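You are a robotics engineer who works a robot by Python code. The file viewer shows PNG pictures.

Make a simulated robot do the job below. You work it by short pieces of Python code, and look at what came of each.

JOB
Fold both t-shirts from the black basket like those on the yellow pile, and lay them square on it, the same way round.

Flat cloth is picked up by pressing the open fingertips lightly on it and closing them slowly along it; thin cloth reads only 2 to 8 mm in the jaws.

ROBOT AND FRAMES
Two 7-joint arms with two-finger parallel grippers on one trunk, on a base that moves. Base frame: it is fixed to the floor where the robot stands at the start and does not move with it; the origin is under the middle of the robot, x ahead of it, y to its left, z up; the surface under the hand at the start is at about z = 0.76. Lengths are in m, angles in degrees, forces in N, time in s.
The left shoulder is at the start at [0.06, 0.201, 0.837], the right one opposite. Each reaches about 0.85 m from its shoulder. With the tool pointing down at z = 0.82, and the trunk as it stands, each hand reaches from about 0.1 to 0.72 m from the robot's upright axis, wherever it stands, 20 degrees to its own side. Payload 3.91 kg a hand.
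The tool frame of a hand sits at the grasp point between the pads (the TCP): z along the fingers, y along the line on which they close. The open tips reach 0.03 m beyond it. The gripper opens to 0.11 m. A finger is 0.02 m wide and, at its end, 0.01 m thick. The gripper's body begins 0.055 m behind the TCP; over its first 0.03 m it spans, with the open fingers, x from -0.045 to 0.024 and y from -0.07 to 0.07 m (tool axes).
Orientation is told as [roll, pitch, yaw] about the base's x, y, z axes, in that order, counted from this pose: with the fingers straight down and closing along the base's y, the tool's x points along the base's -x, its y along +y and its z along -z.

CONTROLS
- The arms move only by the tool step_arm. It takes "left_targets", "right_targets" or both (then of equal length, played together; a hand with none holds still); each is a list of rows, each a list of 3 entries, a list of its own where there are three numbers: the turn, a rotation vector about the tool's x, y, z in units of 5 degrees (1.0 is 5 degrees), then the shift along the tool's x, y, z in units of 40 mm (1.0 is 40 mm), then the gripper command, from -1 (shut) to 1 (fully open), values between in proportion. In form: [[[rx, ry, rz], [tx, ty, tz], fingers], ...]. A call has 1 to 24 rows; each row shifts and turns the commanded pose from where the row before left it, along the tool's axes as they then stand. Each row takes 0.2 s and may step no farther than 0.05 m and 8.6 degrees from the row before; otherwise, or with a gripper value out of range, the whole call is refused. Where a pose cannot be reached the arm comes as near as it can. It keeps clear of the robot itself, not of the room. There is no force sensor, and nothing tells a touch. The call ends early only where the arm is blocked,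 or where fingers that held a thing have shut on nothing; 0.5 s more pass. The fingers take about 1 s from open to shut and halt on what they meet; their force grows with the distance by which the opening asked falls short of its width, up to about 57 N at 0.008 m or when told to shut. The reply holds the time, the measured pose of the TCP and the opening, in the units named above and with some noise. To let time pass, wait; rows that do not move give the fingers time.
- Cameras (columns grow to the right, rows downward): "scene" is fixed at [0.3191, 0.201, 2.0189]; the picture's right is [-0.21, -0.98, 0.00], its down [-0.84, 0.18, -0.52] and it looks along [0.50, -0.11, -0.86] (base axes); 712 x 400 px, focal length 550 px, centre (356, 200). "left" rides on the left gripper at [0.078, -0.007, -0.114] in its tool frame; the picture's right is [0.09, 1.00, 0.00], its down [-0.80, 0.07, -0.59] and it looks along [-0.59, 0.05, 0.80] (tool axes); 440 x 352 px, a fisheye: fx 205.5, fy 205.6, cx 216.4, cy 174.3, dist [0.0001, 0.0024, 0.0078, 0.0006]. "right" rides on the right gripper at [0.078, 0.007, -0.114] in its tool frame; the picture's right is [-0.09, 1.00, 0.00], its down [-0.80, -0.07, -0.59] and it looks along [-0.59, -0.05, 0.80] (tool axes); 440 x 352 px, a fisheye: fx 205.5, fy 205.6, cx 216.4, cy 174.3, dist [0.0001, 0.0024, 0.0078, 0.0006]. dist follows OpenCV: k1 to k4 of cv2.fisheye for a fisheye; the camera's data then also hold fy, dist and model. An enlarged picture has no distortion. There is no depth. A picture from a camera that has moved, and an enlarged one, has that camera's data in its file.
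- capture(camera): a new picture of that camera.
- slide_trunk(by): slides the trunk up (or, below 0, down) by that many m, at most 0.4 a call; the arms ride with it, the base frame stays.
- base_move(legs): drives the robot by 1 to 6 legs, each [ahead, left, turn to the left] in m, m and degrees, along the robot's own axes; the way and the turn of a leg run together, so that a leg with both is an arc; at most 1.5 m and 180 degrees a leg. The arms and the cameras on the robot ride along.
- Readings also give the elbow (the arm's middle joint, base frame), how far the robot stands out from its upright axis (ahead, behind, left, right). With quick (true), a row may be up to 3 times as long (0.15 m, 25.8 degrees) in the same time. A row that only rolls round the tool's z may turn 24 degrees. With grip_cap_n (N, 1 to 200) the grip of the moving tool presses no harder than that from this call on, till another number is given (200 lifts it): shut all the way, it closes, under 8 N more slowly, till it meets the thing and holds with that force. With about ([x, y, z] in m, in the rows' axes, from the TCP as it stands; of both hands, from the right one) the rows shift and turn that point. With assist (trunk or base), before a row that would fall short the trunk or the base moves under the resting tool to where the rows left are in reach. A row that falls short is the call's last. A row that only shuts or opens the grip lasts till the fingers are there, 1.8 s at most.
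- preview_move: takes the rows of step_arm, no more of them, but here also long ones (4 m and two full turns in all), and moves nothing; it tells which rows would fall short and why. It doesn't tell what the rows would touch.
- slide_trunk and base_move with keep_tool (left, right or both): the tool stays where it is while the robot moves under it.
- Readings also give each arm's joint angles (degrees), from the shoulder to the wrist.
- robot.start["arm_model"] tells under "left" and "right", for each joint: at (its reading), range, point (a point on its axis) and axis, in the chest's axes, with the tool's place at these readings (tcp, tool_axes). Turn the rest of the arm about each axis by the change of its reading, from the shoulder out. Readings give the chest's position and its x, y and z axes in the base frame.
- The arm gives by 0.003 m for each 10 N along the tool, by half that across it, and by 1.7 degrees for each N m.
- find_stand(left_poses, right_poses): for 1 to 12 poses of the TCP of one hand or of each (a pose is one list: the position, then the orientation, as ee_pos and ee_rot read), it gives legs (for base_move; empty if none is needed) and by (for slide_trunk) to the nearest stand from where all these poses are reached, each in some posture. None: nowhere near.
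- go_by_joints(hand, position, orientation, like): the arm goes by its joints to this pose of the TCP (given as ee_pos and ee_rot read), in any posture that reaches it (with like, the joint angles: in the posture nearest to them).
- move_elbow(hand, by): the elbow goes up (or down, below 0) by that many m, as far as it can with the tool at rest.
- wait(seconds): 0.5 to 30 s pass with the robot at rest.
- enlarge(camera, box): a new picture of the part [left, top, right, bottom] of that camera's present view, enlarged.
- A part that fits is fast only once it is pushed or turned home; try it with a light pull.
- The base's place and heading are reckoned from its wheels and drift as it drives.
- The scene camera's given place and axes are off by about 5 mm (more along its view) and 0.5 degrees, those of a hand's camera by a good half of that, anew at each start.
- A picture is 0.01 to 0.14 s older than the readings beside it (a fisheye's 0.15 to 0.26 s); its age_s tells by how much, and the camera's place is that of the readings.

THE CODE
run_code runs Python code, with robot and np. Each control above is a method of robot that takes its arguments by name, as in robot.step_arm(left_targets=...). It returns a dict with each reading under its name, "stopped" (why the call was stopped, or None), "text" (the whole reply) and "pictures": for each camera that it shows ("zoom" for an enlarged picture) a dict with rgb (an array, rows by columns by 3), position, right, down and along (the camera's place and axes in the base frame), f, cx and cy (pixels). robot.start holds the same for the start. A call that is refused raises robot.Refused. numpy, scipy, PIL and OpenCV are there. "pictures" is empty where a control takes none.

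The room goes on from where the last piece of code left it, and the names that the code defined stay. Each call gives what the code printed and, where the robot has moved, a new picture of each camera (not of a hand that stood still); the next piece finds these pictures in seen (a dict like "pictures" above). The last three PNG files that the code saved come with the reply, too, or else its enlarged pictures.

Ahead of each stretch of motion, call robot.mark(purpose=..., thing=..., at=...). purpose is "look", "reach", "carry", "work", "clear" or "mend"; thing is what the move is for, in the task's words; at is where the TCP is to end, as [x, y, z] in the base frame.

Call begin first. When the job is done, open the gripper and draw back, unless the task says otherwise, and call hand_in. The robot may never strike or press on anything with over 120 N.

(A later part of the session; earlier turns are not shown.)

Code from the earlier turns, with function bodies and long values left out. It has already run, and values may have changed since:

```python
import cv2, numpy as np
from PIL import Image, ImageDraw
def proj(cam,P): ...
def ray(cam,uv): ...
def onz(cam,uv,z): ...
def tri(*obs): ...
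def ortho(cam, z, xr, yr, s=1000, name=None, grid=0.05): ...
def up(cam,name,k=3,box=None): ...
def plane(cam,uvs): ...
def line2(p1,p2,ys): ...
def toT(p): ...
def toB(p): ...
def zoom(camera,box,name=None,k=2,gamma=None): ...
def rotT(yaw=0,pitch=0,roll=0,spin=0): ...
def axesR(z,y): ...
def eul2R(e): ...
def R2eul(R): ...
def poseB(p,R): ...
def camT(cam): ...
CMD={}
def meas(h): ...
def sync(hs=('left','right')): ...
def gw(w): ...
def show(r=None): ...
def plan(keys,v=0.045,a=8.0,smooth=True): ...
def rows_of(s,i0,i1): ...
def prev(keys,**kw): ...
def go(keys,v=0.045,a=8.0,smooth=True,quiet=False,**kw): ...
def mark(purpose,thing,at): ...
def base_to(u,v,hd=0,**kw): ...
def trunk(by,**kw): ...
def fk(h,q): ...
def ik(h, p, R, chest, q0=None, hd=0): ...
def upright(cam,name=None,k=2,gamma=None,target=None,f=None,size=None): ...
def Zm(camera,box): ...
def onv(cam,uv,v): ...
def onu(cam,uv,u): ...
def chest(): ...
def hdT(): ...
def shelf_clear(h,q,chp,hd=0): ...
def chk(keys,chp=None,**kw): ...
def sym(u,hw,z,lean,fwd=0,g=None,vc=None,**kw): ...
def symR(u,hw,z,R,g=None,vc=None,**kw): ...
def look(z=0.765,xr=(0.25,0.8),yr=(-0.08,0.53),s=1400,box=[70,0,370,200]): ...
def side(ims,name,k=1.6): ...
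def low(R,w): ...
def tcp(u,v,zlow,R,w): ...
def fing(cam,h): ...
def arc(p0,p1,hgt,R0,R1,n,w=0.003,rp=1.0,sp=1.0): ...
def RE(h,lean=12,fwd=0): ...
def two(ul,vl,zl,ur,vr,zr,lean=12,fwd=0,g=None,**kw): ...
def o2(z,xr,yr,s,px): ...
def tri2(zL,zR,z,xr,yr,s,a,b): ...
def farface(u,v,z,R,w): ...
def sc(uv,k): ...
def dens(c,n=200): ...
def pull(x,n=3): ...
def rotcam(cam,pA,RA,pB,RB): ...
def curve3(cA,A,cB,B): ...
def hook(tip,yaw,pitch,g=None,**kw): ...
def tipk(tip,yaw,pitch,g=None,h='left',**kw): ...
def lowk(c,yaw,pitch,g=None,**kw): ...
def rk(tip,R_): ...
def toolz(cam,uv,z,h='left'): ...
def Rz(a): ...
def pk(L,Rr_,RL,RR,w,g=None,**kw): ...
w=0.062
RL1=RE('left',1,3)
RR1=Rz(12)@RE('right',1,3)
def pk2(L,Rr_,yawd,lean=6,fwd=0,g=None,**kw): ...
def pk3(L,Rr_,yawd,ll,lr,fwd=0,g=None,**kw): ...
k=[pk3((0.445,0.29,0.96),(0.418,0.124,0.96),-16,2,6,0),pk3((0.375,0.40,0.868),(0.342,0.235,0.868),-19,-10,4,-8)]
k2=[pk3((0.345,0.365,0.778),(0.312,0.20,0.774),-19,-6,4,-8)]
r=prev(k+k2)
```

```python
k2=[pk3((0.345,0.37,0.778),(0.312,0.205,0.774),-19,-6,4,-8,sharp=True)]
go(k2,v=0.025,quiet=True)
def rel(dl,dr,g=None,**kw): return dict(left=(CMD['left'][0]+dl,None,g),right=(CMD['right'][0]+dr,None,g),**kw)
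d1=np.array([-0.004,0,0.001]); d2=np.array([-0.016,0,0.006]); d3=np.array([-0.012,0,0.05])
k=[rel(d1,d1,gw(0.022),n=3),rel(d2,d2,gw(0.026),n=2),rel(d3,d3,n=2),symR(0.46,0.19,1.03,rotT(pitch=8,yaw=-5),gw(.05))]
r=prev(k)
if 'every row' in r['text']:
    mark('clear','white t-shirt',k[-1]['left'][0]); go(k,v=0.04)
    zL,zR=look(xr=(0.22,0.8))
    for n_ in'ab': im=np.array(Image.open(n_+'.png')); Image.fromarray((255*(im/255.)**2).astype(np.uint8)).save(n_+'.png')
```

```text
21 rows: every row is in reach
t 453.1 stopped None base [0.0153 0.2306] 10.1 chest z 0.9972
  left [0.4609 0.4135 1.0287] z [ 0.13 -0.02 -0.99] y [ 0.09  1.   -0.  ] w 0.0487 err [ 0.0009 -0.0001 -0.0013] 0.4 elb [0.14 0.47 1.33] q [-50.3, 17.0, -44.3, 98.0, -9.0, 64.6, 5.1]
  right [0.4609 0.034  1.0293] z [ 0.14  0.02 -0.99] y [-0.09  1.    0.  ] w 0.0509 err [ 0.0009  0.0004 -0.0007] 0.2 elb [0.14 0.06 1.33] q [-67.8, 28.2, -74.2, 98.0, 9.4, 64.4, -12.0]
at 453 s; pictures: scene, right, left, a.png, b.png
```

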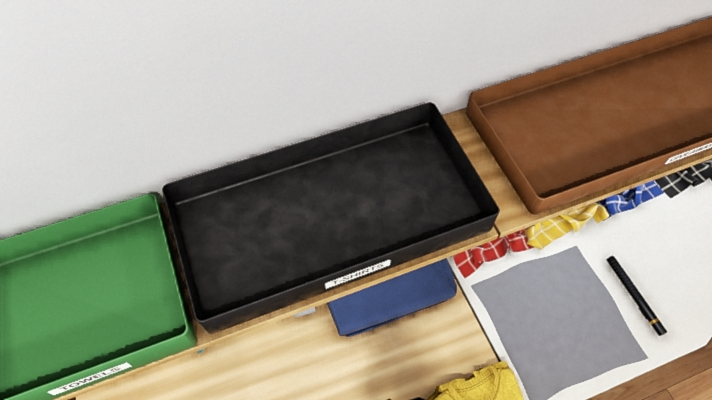

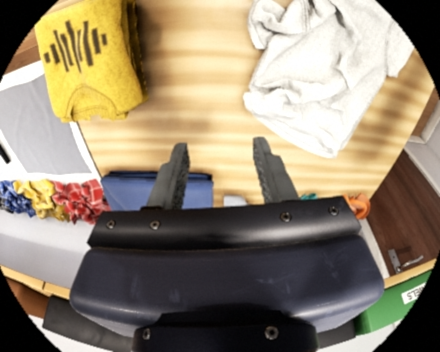

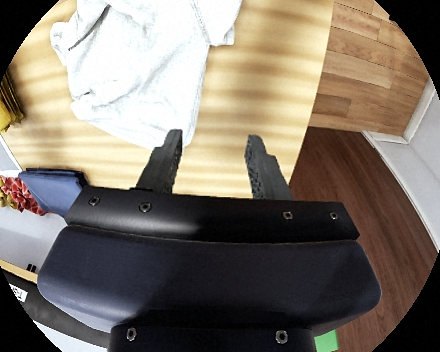

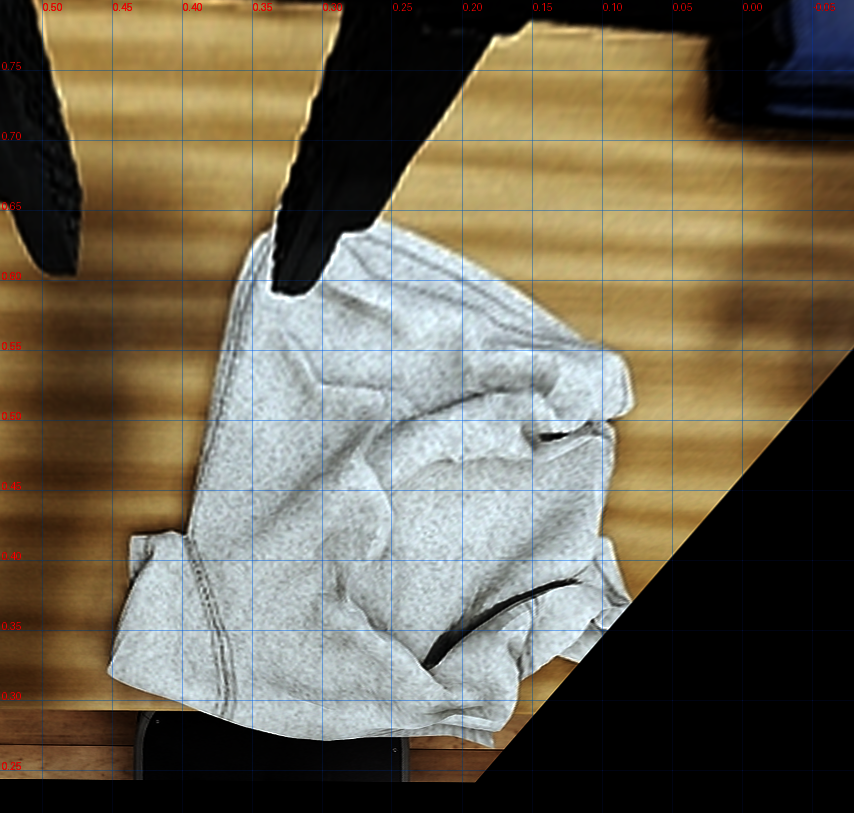

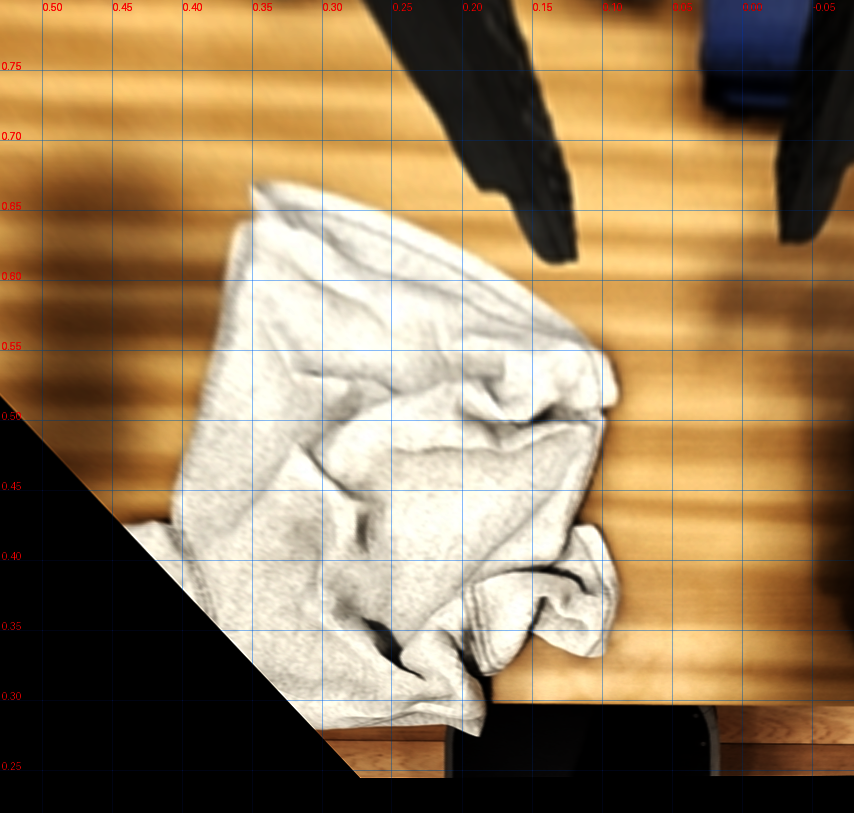

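```python
c=proj(camT(seen['right']),[0.51,0.14,0.77]); print(c)
zr=Zm('right',[c[0]-38,c[1]-38,c[0]+38,c[1]+38]); im=ortho(zr,0.77,(0.43,0.60),(0.06,0.24),5500); Image.fromarray((255*(np.array(im)/255.)**2.2).astype(np.uint8)).save('a.png')
c=proj(camT(seen['left']),[0.51,0.14,0.77]); print(c)
zl=Zm('left',[c[0]-30,c[1]-30,c[0]+30,c[1]+30]); im=ortho(zl,0.77,(0.43,0.60),(0.06,0.24),5500); Image.fromarray((255*(np.array(im)/255.)**2.2).astype(np.uint8)).save('b.png')
```

```text
[270.3258  93.9077]
[ 89.7696 102.9533]
at 453 s; pictures: a.png, b.png
```

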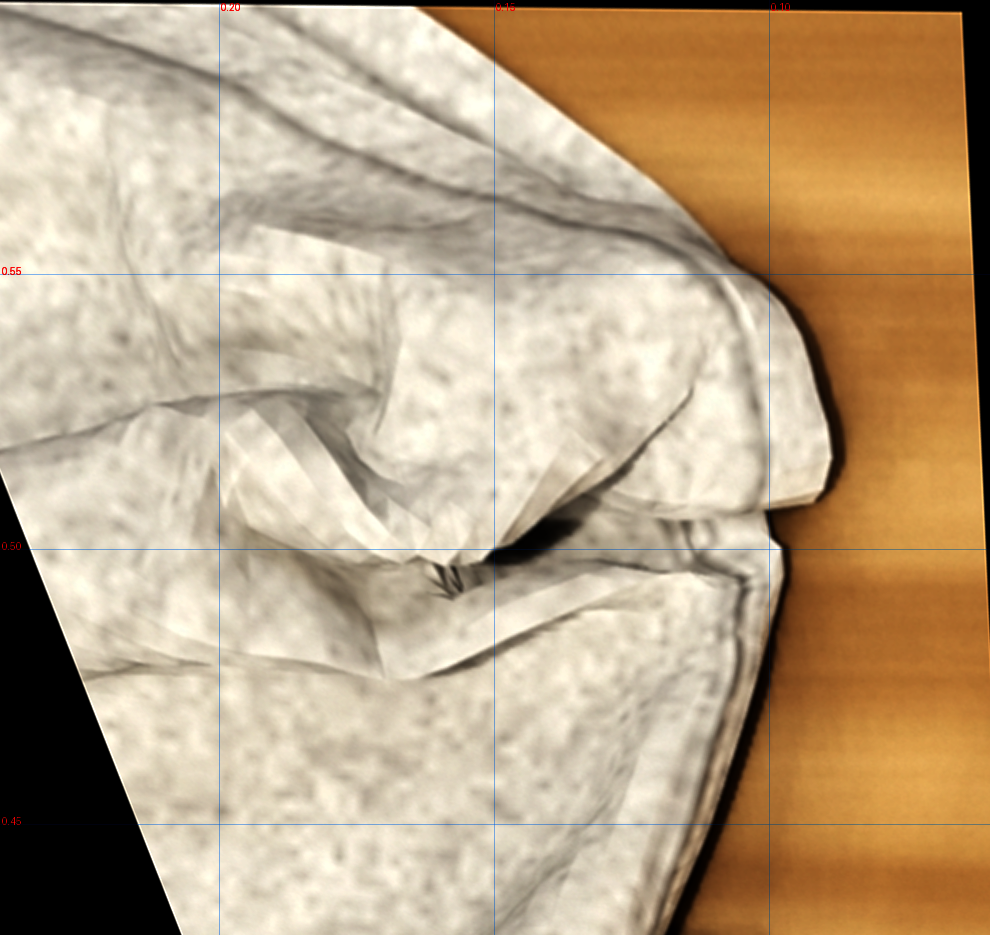

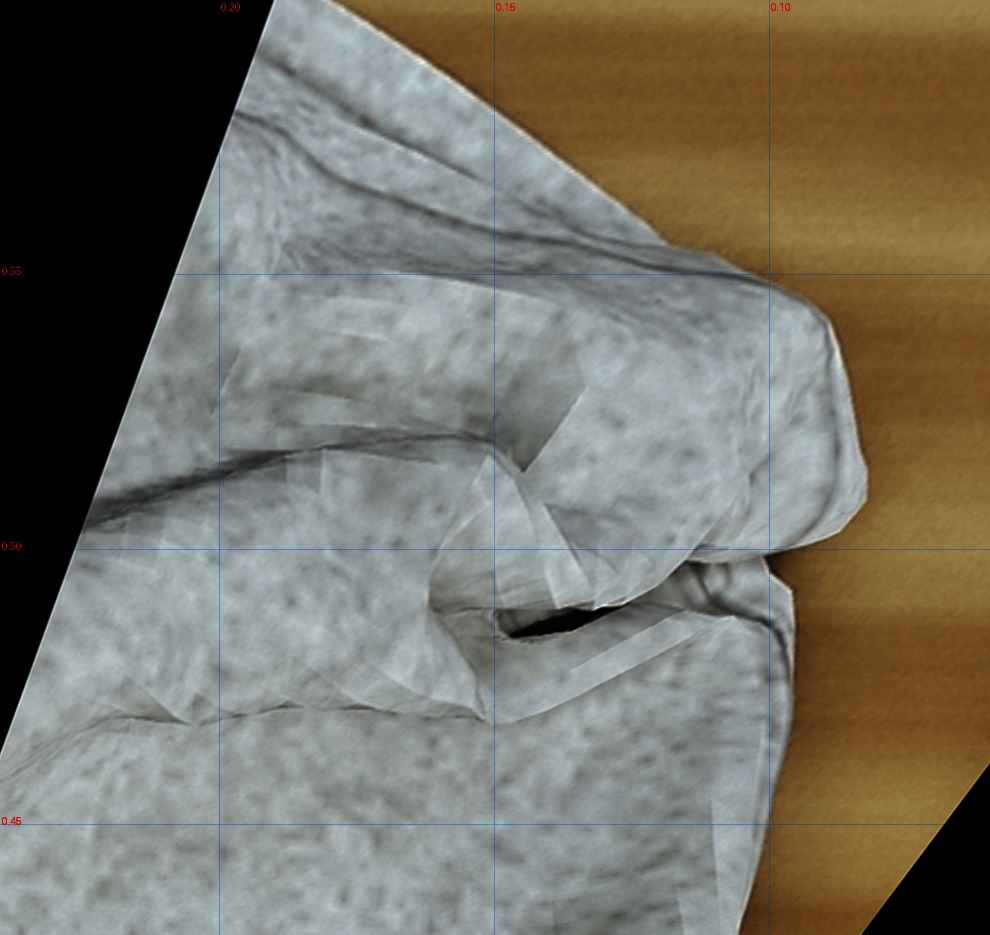

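```python
RLa=rotT(pitch=30,yaw=-8,roll=-4); RRa=RE('right',24,0)
k=[dict(left=(tcp(0.42,0.20,0.88,RLa,0.05),RLa,gw(0.05)),right=(tcp(0.53,0.05,0.87,RRa,0.05),RRa,gw(0.05))),
   dict(left=(tcp(0.443,0.128,0.785,RLa,0.05),RLa,None),right=(tcp(0.525,0.088,0.79,RRa,0.05),RRa,None))]
k2=[dict(left=(tcp(0.443,0.128,0.76,RLa,0.05),RLa,None),right=(tcp(0.525,0.092,0.76,RRa,0.05),RRa,None))]
r=prev(k+k2); chk(k+k2)
```

```text
15 rows: every row is in reach
left rows 15 shelf clear 0.233 ik err 0 0 q end [-71.  64. -33. 111.  -4.   2.  46.] elb/wrist [[0.17, 0.21, 1.24], [0.33, 0.16, 0.97]]
right rows 15 shelf clear 0.16 ik err 0 0 q end [ -13.   50.  -26.   92.   34.   46. -119.] elb/wrist [[0.33, 0.01, 1.22], [0.53, -0.0, 0.98]]
at 453 s; pictures: scene
```

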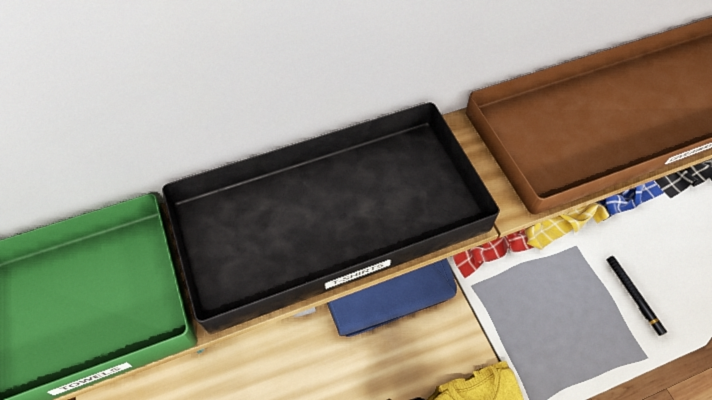

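```python
import inspect
print(k); print(k2)
show()
```

```text
[{'left': (array([0.4064, 0.2039, 0.9129]), array([[-0.8576,  0.1734,  0.4842],
       [ 0.1205,  0.983 , -0.1385],
       [-0.5   , -0.0604, -0.8639]]), -0.09090909090909083), 'right': (array([0.53  , 0.0386, 0.9015]), array([[-0.    , -1.    ,  0.    ],
       [-0.9135,  0.    ,  0.4067],
       [-0.4067,  0.    , -0.9135]]), -0.09090909090909083)}, {'left': (array([0.4294, 0.1319, 0.8179]), array([[-0.8576,  0.1734,  0.4842],
       [ 0.1205,  0.983 , -0.1385],
       [-0.5   , -0.0604, -0.8639]]), None), 'right': (array([0.525 , 0.0766, 0.8215]), array([[-0.    , -1.    ,  0.    ],
       [-0.9135,  0.    ,  0.4067],
       [-0.4067,  0.    , -0.9135]]), None)}]
[{'left': (array([0.4294, 0.1319, 0.7929]), array([[-0.8576,  0.1734,  0.4842],
       [ 0.1205,  0.983 , -0.1385],
       [-0.5   , -0.0604, -0.8639]]), None), 'right': (array([0.525 , 0.0806, 0.7915]), array([[-0.    , -1.    ,  0.    ],
       [-0.9135,  0.    ,  0.4067],
       [-0.4067,  0.    , -0.9135]]), None)}]
t 453.1 stopped None base [0.0153 0.2306] 10.1 chest z 0.9972
  left [0.4609 0.4135 1.0287] z [ 0.13 -0.02 -0.99] y [ 0.09  1.   -0.  ] w 0.0487 err [ 0.0009 -0.0001 -0.0013] 0.4 elb [0.14 0.47 1.33] q [-50.3, 17.0, -44.3, 98.0, -9.0, 64.6, 5.1]
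  right [0.4609 0.034  1.0293] z [ 0.14  0.02 -0.99] y [-0.09  1.    0.  ] w 0.0509 err [ 0.0009  0.0004 -0.0007] 0.2 elb [0.14 0.06 1.33] q [-67.8, 28.2, -74.2, 98.0, 9.4, 64.4, -12.0]
at 453 s; pictures: none, as the robot has not moved
```

```python
zL,zR=look(0.765,(0.25,0.8),(-0.02,0.53),1500)
for n in ('a.png','b.png'):
    im=np.array(Image.open(n)); Image.fromarray((255*(im/255.)**2).astype(np.uint8)).save(n)
```

```text
at 453 s; pictures: a.png, b.png
```

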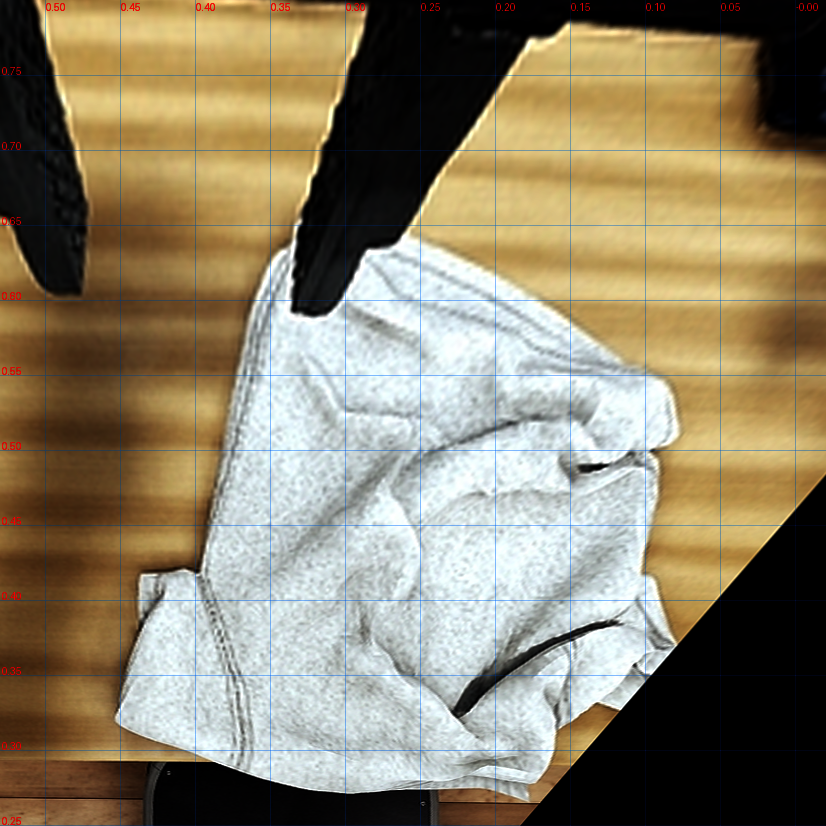

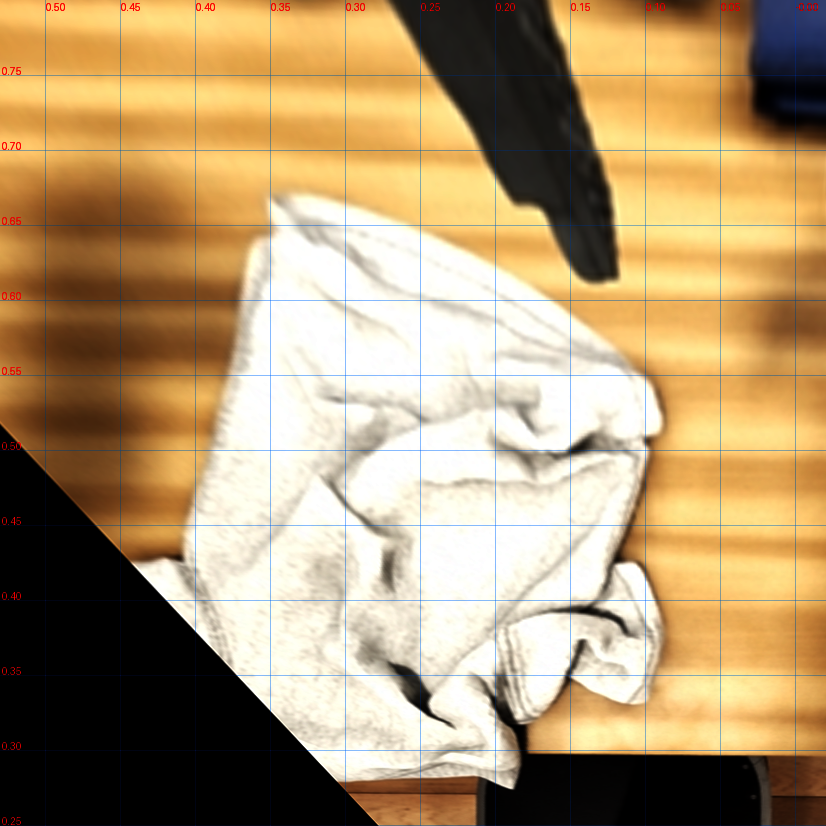

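```python
mark('reach','white t-shirt, both sides of the tuck in its right seam',k2[0]['right'][0])
go(k,v=0.045)
zL=zoom('left',[110,20,330,200],'a.png',k=2,gamma=2); zR=zoom('right',[110,20,330,200],'b.png',k=2,gamma=2)
```

```text
t 457.1 stopped None base [0.0153 0.2306] 10.1 chest z 0.9973
  left [0.4289 0.1318 0.8164] z [ 0.48 -0.14 -0.87] y [ 0.17  0.98 -0.06] w 0.0487 err [-0.0005 -0.0001 -0.0015] 0.4 elb [0.17 0.23 1.25] q [-71.8, 59.7, -34.1, 111.0, -4.4, 5.3, 45.5]
  right [0.5262 0.0775 0.8208] z [-0.    0.41 -0.91] y [-1. -0.  0.] w 0.0509 err [ 0.0012  0.0009 -0.0007] 0.3 elb [0.31 0.   1.24] q [-14.4, 46.5, -25.9, 92.0, 30.4, 49.2, -115.3]
at 457 s; pictures: scene, right, left, a.png, b.png
```

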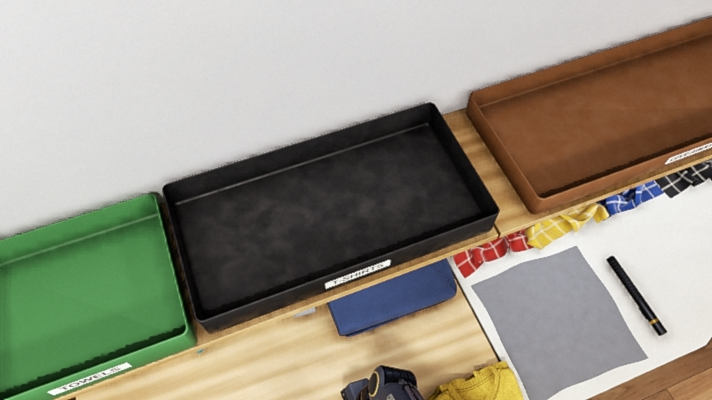

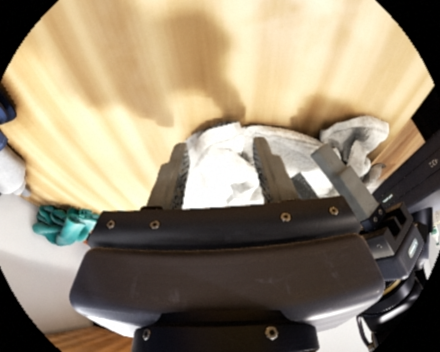

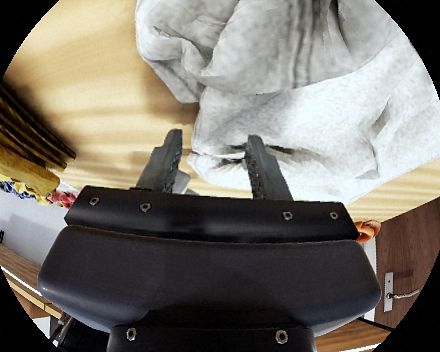

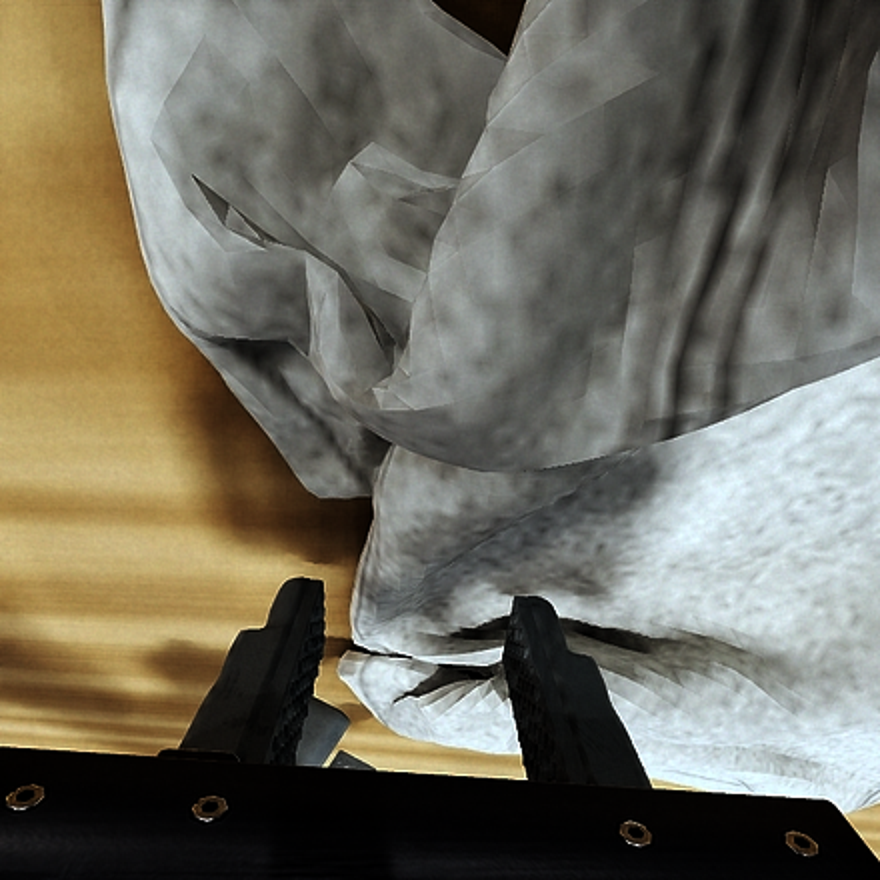

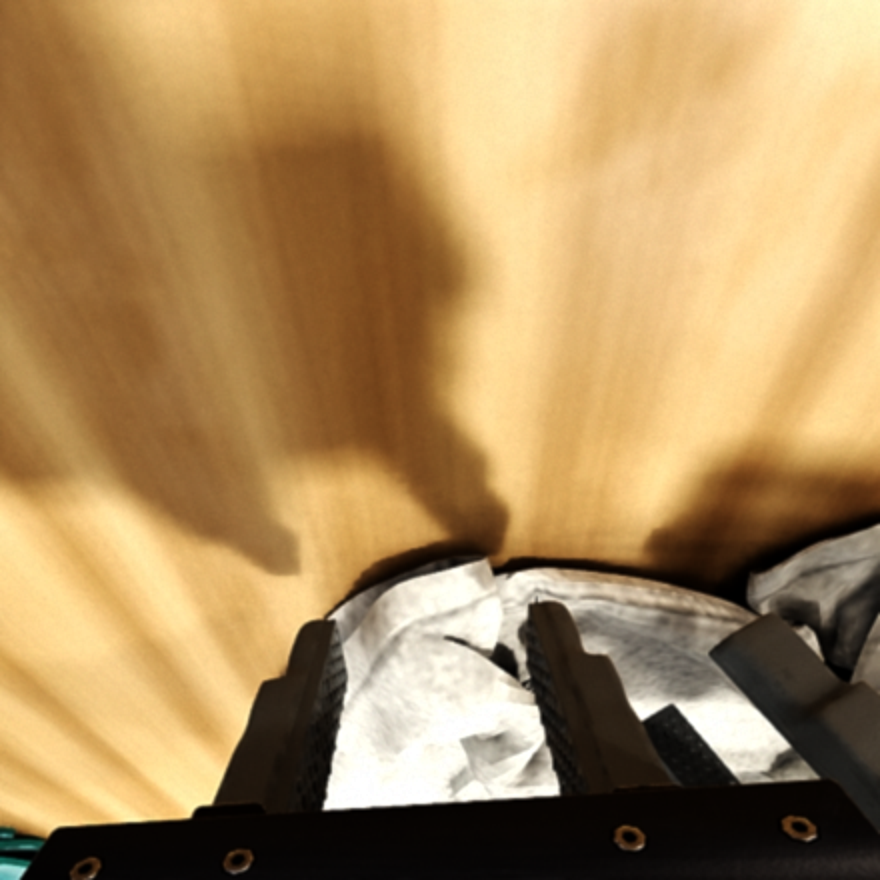

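```python
zL=Zm('left',[110,20,330,200]); zR=Zm('right',[130,60,370,220])
a=ortho(zL,0.768,(0.38,0.60),(0.03,0.22),4000,None,0.02); b=ortho(zR,0.768,(0.38,0.60),(0.03,0.22),4000,None,0.02)
for im,n in ((a,'a.png'),(b,'b.png')):
    im=np.array(im); Image.fromarray((255*(im/255.)**1.8).astype(np.uint8)).save(n)
z=zoom('right',[175,105,275,185],'c.png',k=2,gamma=2.5)
```

```text
at 457 s; pictures: a.png, b.png, c.png
```

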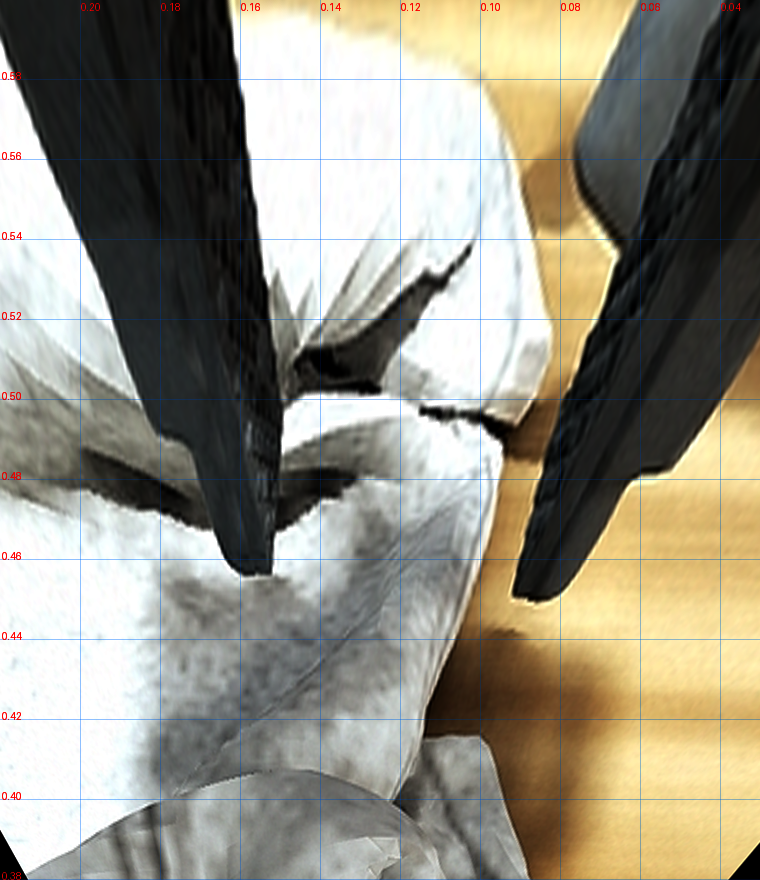

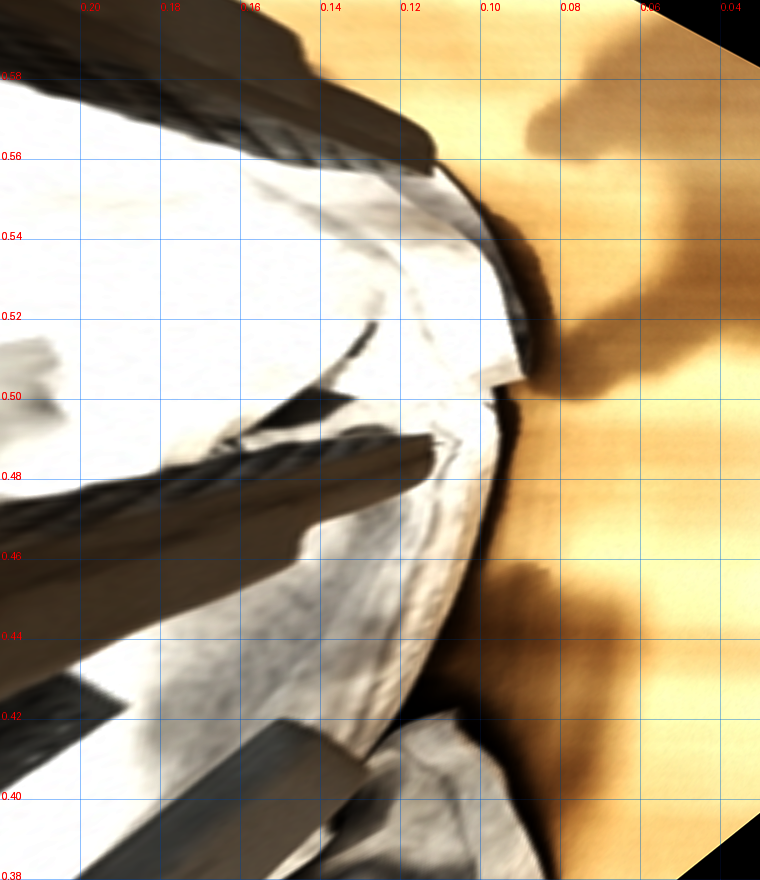

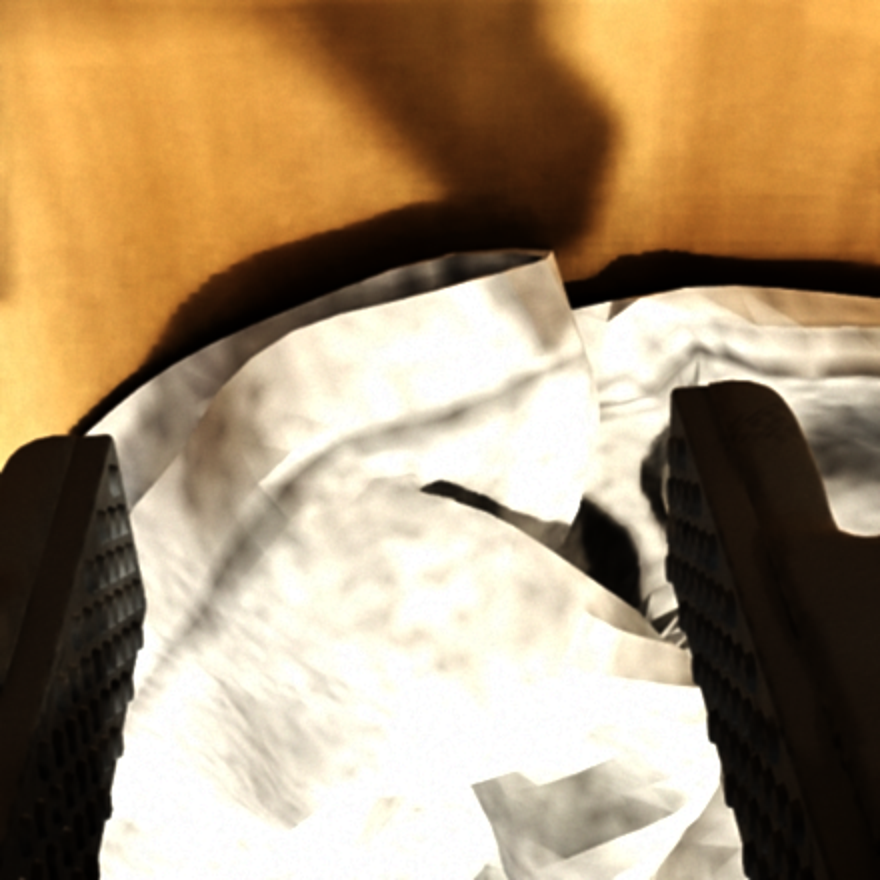

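```python
RRb=Rz(14)@RE('right',24,0)
RLb=rotT(pitch=30,yaw=-8,roll=-2)
k2=[dict(left=(tcp(0.441,0.123,0.772,RLb,0.042),RLb,gw(0.042)),right=(tcp(0.525,0.095,0.778,RRb,0.046),RRb,gw(0.046)),n=4),
    dict(left=(tcp(0.441,0.123,0.760,RLb,0.042),RLb,None),right=(tcp(0.525,0.095,0.7603,RRb,0.046),RRb,None),n=3)]
r=prev(k2)
if 'every row' in r['text']:
    go(k2,v=0.02)
    zL=zoom('left',[140,60,300,200],'a.png',k=2,gamma=2); zR=zoom('right',[155,85,295,195],'b.png',k=2,gamma=2.5)
```

```text
7 rows: every row is in reach
t 458.8 stopped None base [0.0153 0.2306] 10.1 chest z 0.9976
  left [0.427  0.126  0.7934] z [ 0.49 -0.1  -0.87] y [ 0.16  0.99 -0.03] w 0.0417 err [-0.0003  0.0001  0.0016] 0.3 elb [0.16 0.2  1.23] q [-73.8, 65.3, -35.0, 109.2, -2.6, 4.7, 47.6]
  right [0.5284 0.0858 0.7915] z [-0.1   0.4  -0.91] y [-0.97 -0.24  0.  ] w 0.0448 err [ 0.0007  0.0018 -0.0003] 0.4 elb [0.34 0.   1.21] q [-11.1, 52.3, -22.0, 86.4, 25.9, 52.7, -124.3]
at 459 s; pictures: scene, right, left, a.png, b.png
```

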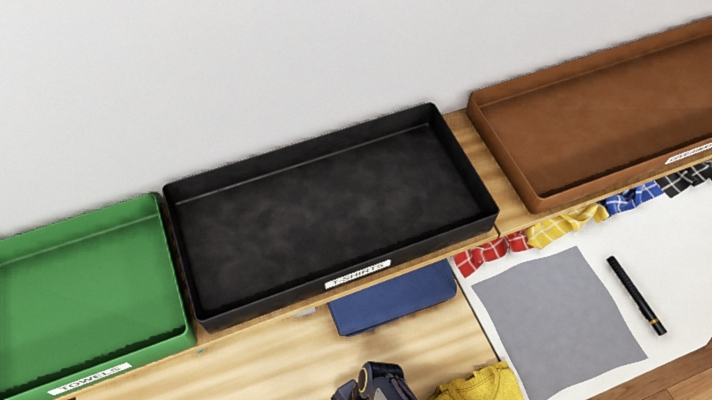

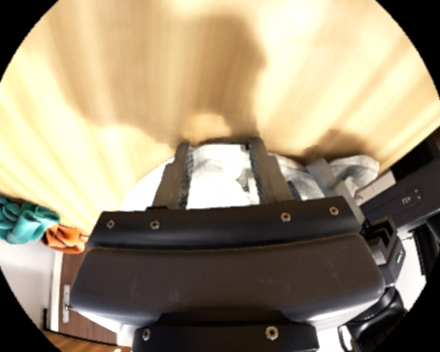

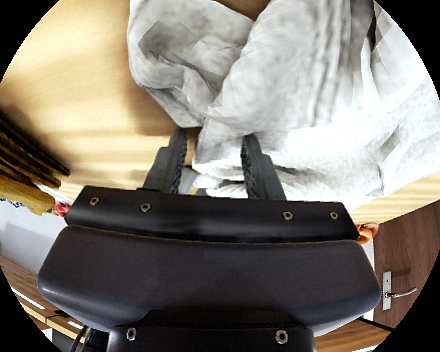

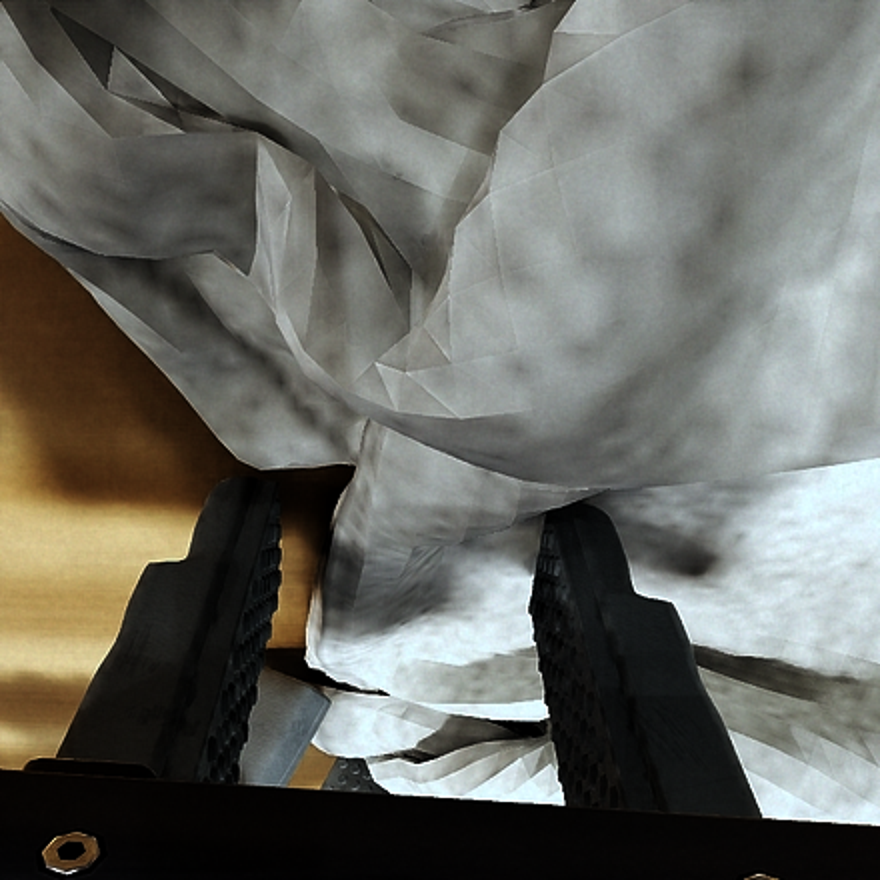

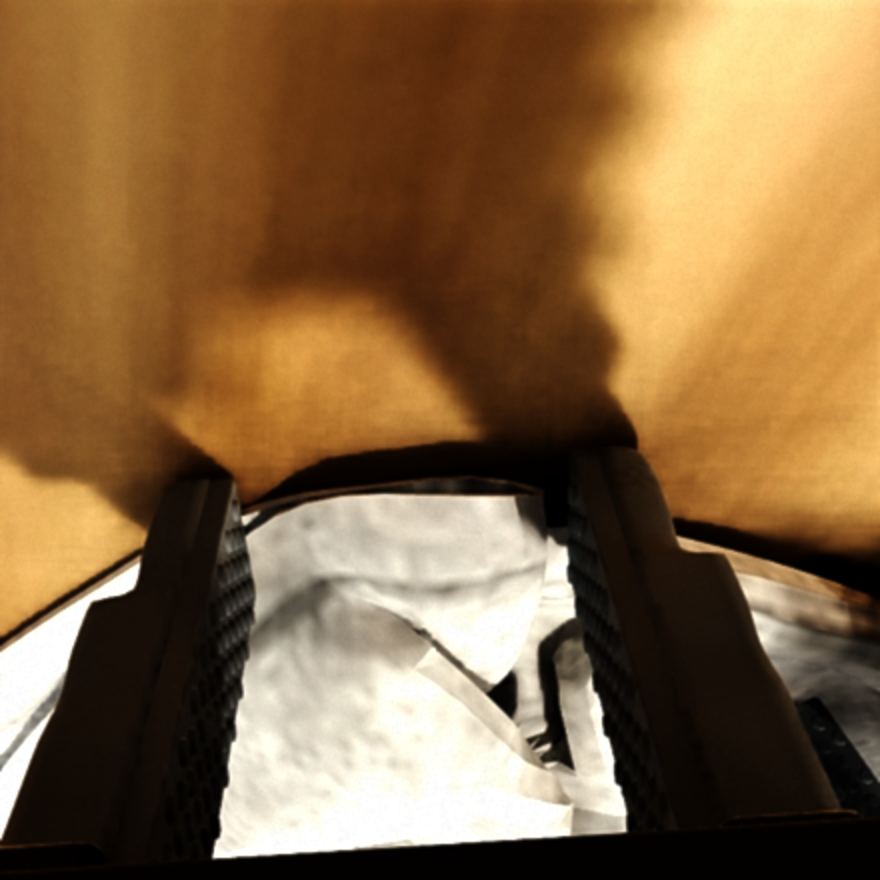

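```python
yR=CMD['right'][1][:,1]
go([rel(np.array([0,0.002,-0.0003]),yR*0.008,gw(0.022),n=4),rel(np.array([0,0.003,-0.0003]),yR*0.016,-1,n=4),rel(np.array([0,0.003,-0.0003]),yR*0.016,-1,n=2)],smooth=False)
zL=zoom('left',[140,60,300,200],'a.png',k=2,gamma=2); zR=zoom('right',[155,85,295,195],'b.png',k=2,gamma=2.5)
```

```text
t 461.0 stopped None base [0.0153 0.2306] 10.1 chest z 0.9974
  left [0.4272 0.1285 0.7929] z [ 0.49 -0.1  -0.86] y [ 0.15  0.99 -0.03] w 0.0027 err [-0.0001 -0.0004  0.0014] 0.2 elb [0.16 0.2  1.23] q [-73.9, 65.3, -35.3, 109.7, -2.4, 4.2, 47.7]
  right [0.5133 0.0813 0.7914] z [-0.1   0.4  -0.91] y [-0.97 -0.24 -0.  ] w 0.0029 err [ 0.0011  0.0012 -0.0004] 0.4 elb [ 0.33 -0.    1.22] q [-10.7, 50.2, -21.6, 90.5, 25.9, 50.5, -125.6]
at 461 s; pictures: scene, right, left, a.png, b.png
```

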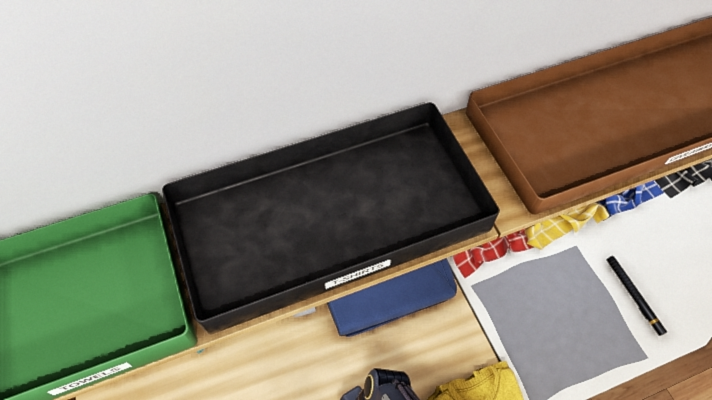

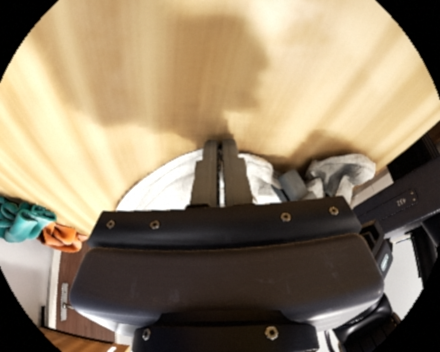

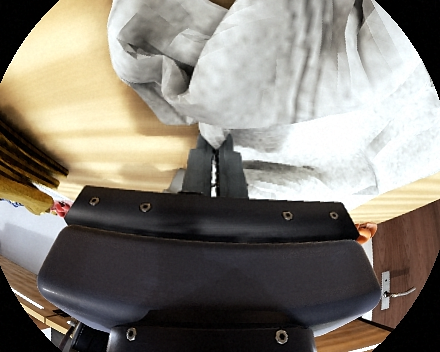

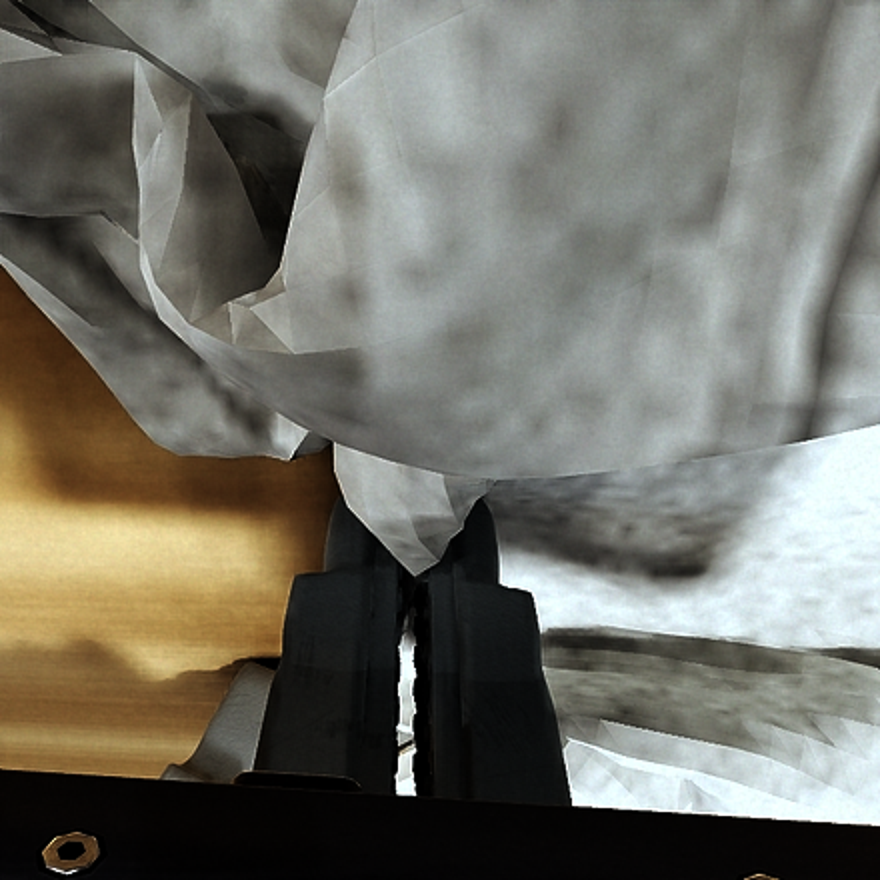

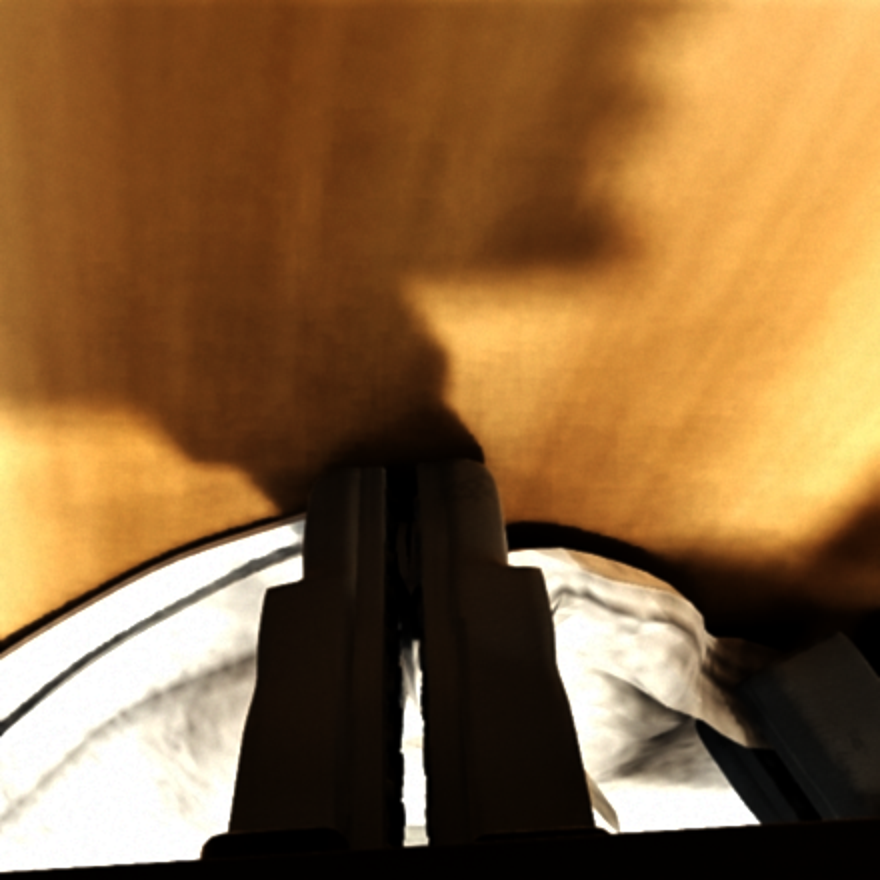

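```python
mark('mend','white t-shirt, pull the tucked side seam out',[0.64,0.07,0.81])
go([rel(np.array([0,0,0.008]),np.array([0.02,-0.002,0.010]),n=3),rel(np.array([0,0,0.010]),np.array([0.05,-0.005,0.014]),n=4)])
zL=zoom('left',[120,60,320,200],'a.png',k=2,gamma=2); zR=zoom('right',[155,65,355,205],'b.png',k=2,gamma=2.5)
```

```text
t 462.8 stopped None base [0.0153 0.2306] 10.1 chest z 0.997
  left [0.4273 0.1283 0.7994] z [ 0.49 -0.1  -0.87] y [ 0.16  0.99 -0.03] w 0.0027 err [-0.     -0.0007 -0.0021] 0.3 elb [0.16 0.21 1.24] q [-74.1, 64.1, -35.4, 109.6, -2.6, 5.5, 47.4]
  right [0.563  0.076  0.8054] z [-0.1   0.4  -0.91] y [-0.97 -0.24 -0.  ] w 0.0029 err [ 0.0007  0.0009 -0.0004] 0.4 elb [0.35 0.   1.2 ] q [-10.2, 54.6, -23.0, 77.4, 25.5, 59.3, -122.6]
at 463 s; pictures: scene, right, left, a.png, b.png
```

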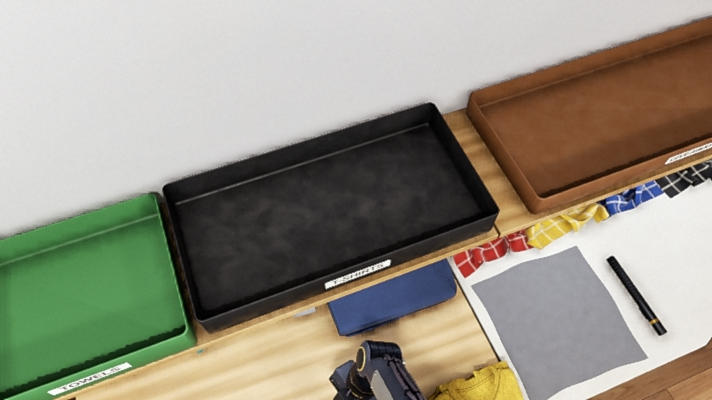

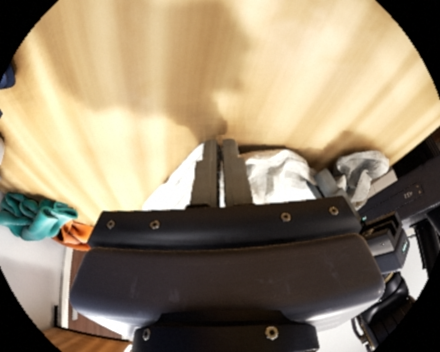

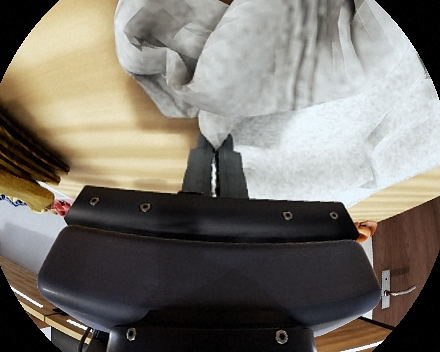

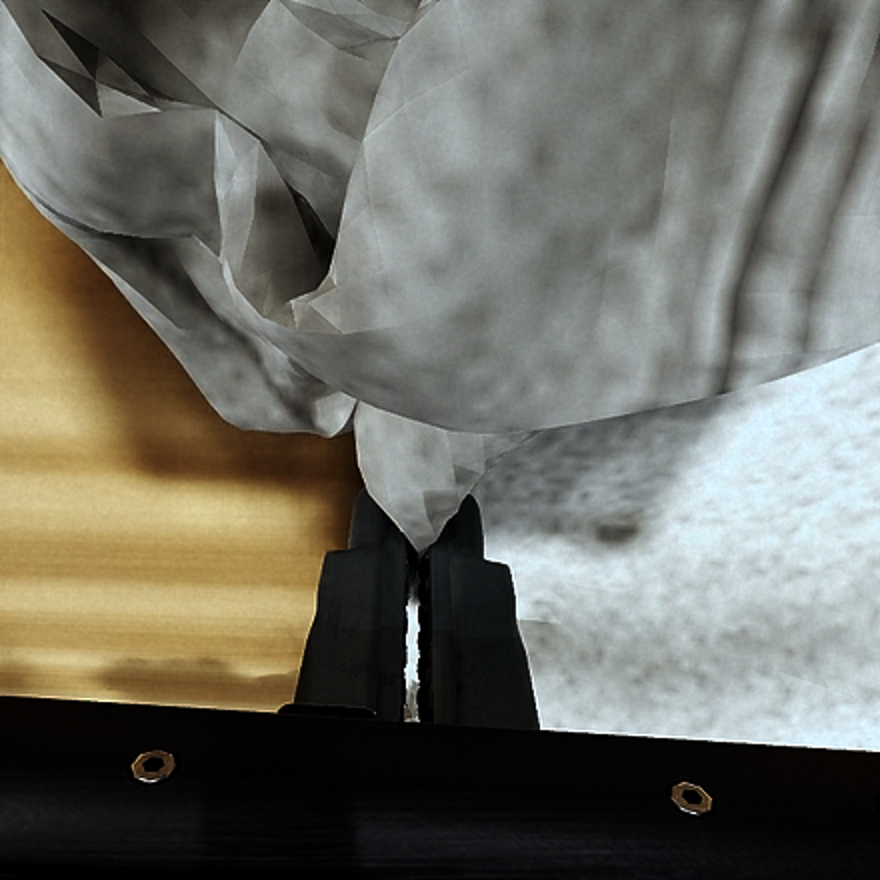

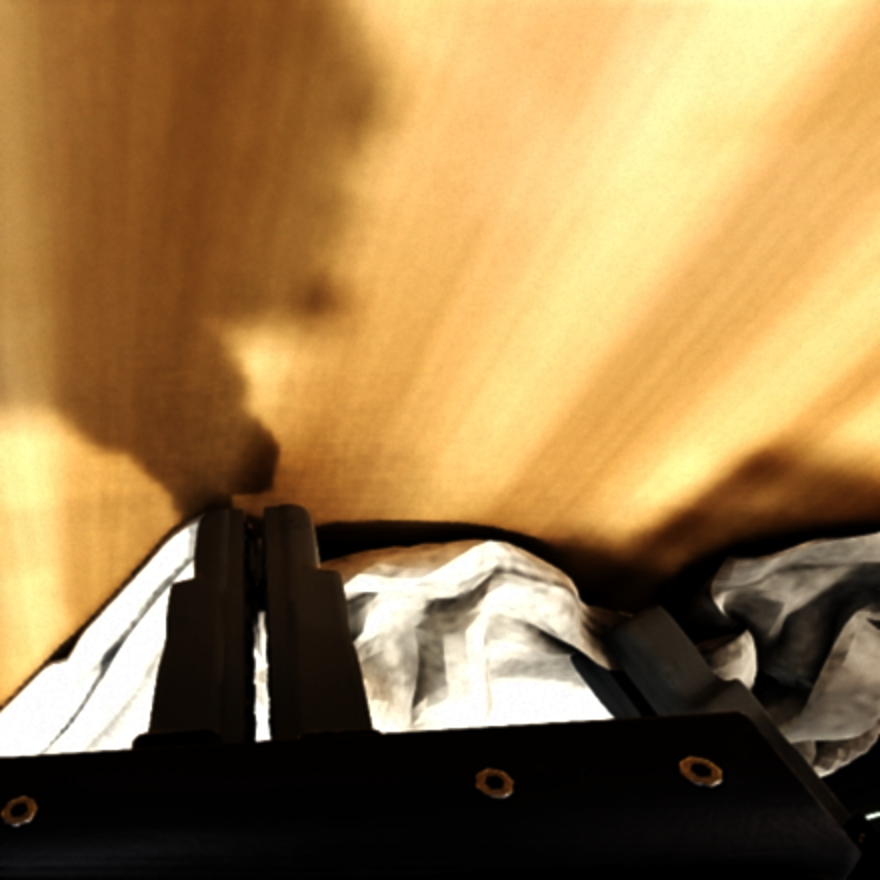

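```python
k=[rel(np.array([0,0,0.0]),np.array([0.07,-0.006,0.004]),n=6)]
r=prev(k)
if 'every row' in r['text']: go(k)
zR=zoom('right',[155,65,355,205],'b.png',k=2,gamma=2.5)
```

```text
6 rows: every row is in reach
t 464.4 stopped None base [0.0153 0.2306] 10.1 chest z 0.997
  left [0.4288 0.1285 0.8   ] z [ 0.49 -0.1  -0.86] y [ 0.15  0.99 -0.03] w 0.0027 err [ 0.0016 -0.0004 -0.0015] 0.2 elb [0.16 0.21 1.24] q [-74.1, 64.1, -35.6, 109.6, -2.7, 5.3, 47.4]
  right [0.6328 0.0706 0.8083] z [-0.11  0.4  -0.91] y [-0.97 -0.25  0.  ] w 0.003 err [ 0.0006  0.0015 -0.0015] 0.6 elb [0.38 0.01 1.14] q [-6.0, 64.5, -21.9, 54.3, 24.2, 71.3, -117.7]
at 464 s; pictures: scene, right, b.png
```

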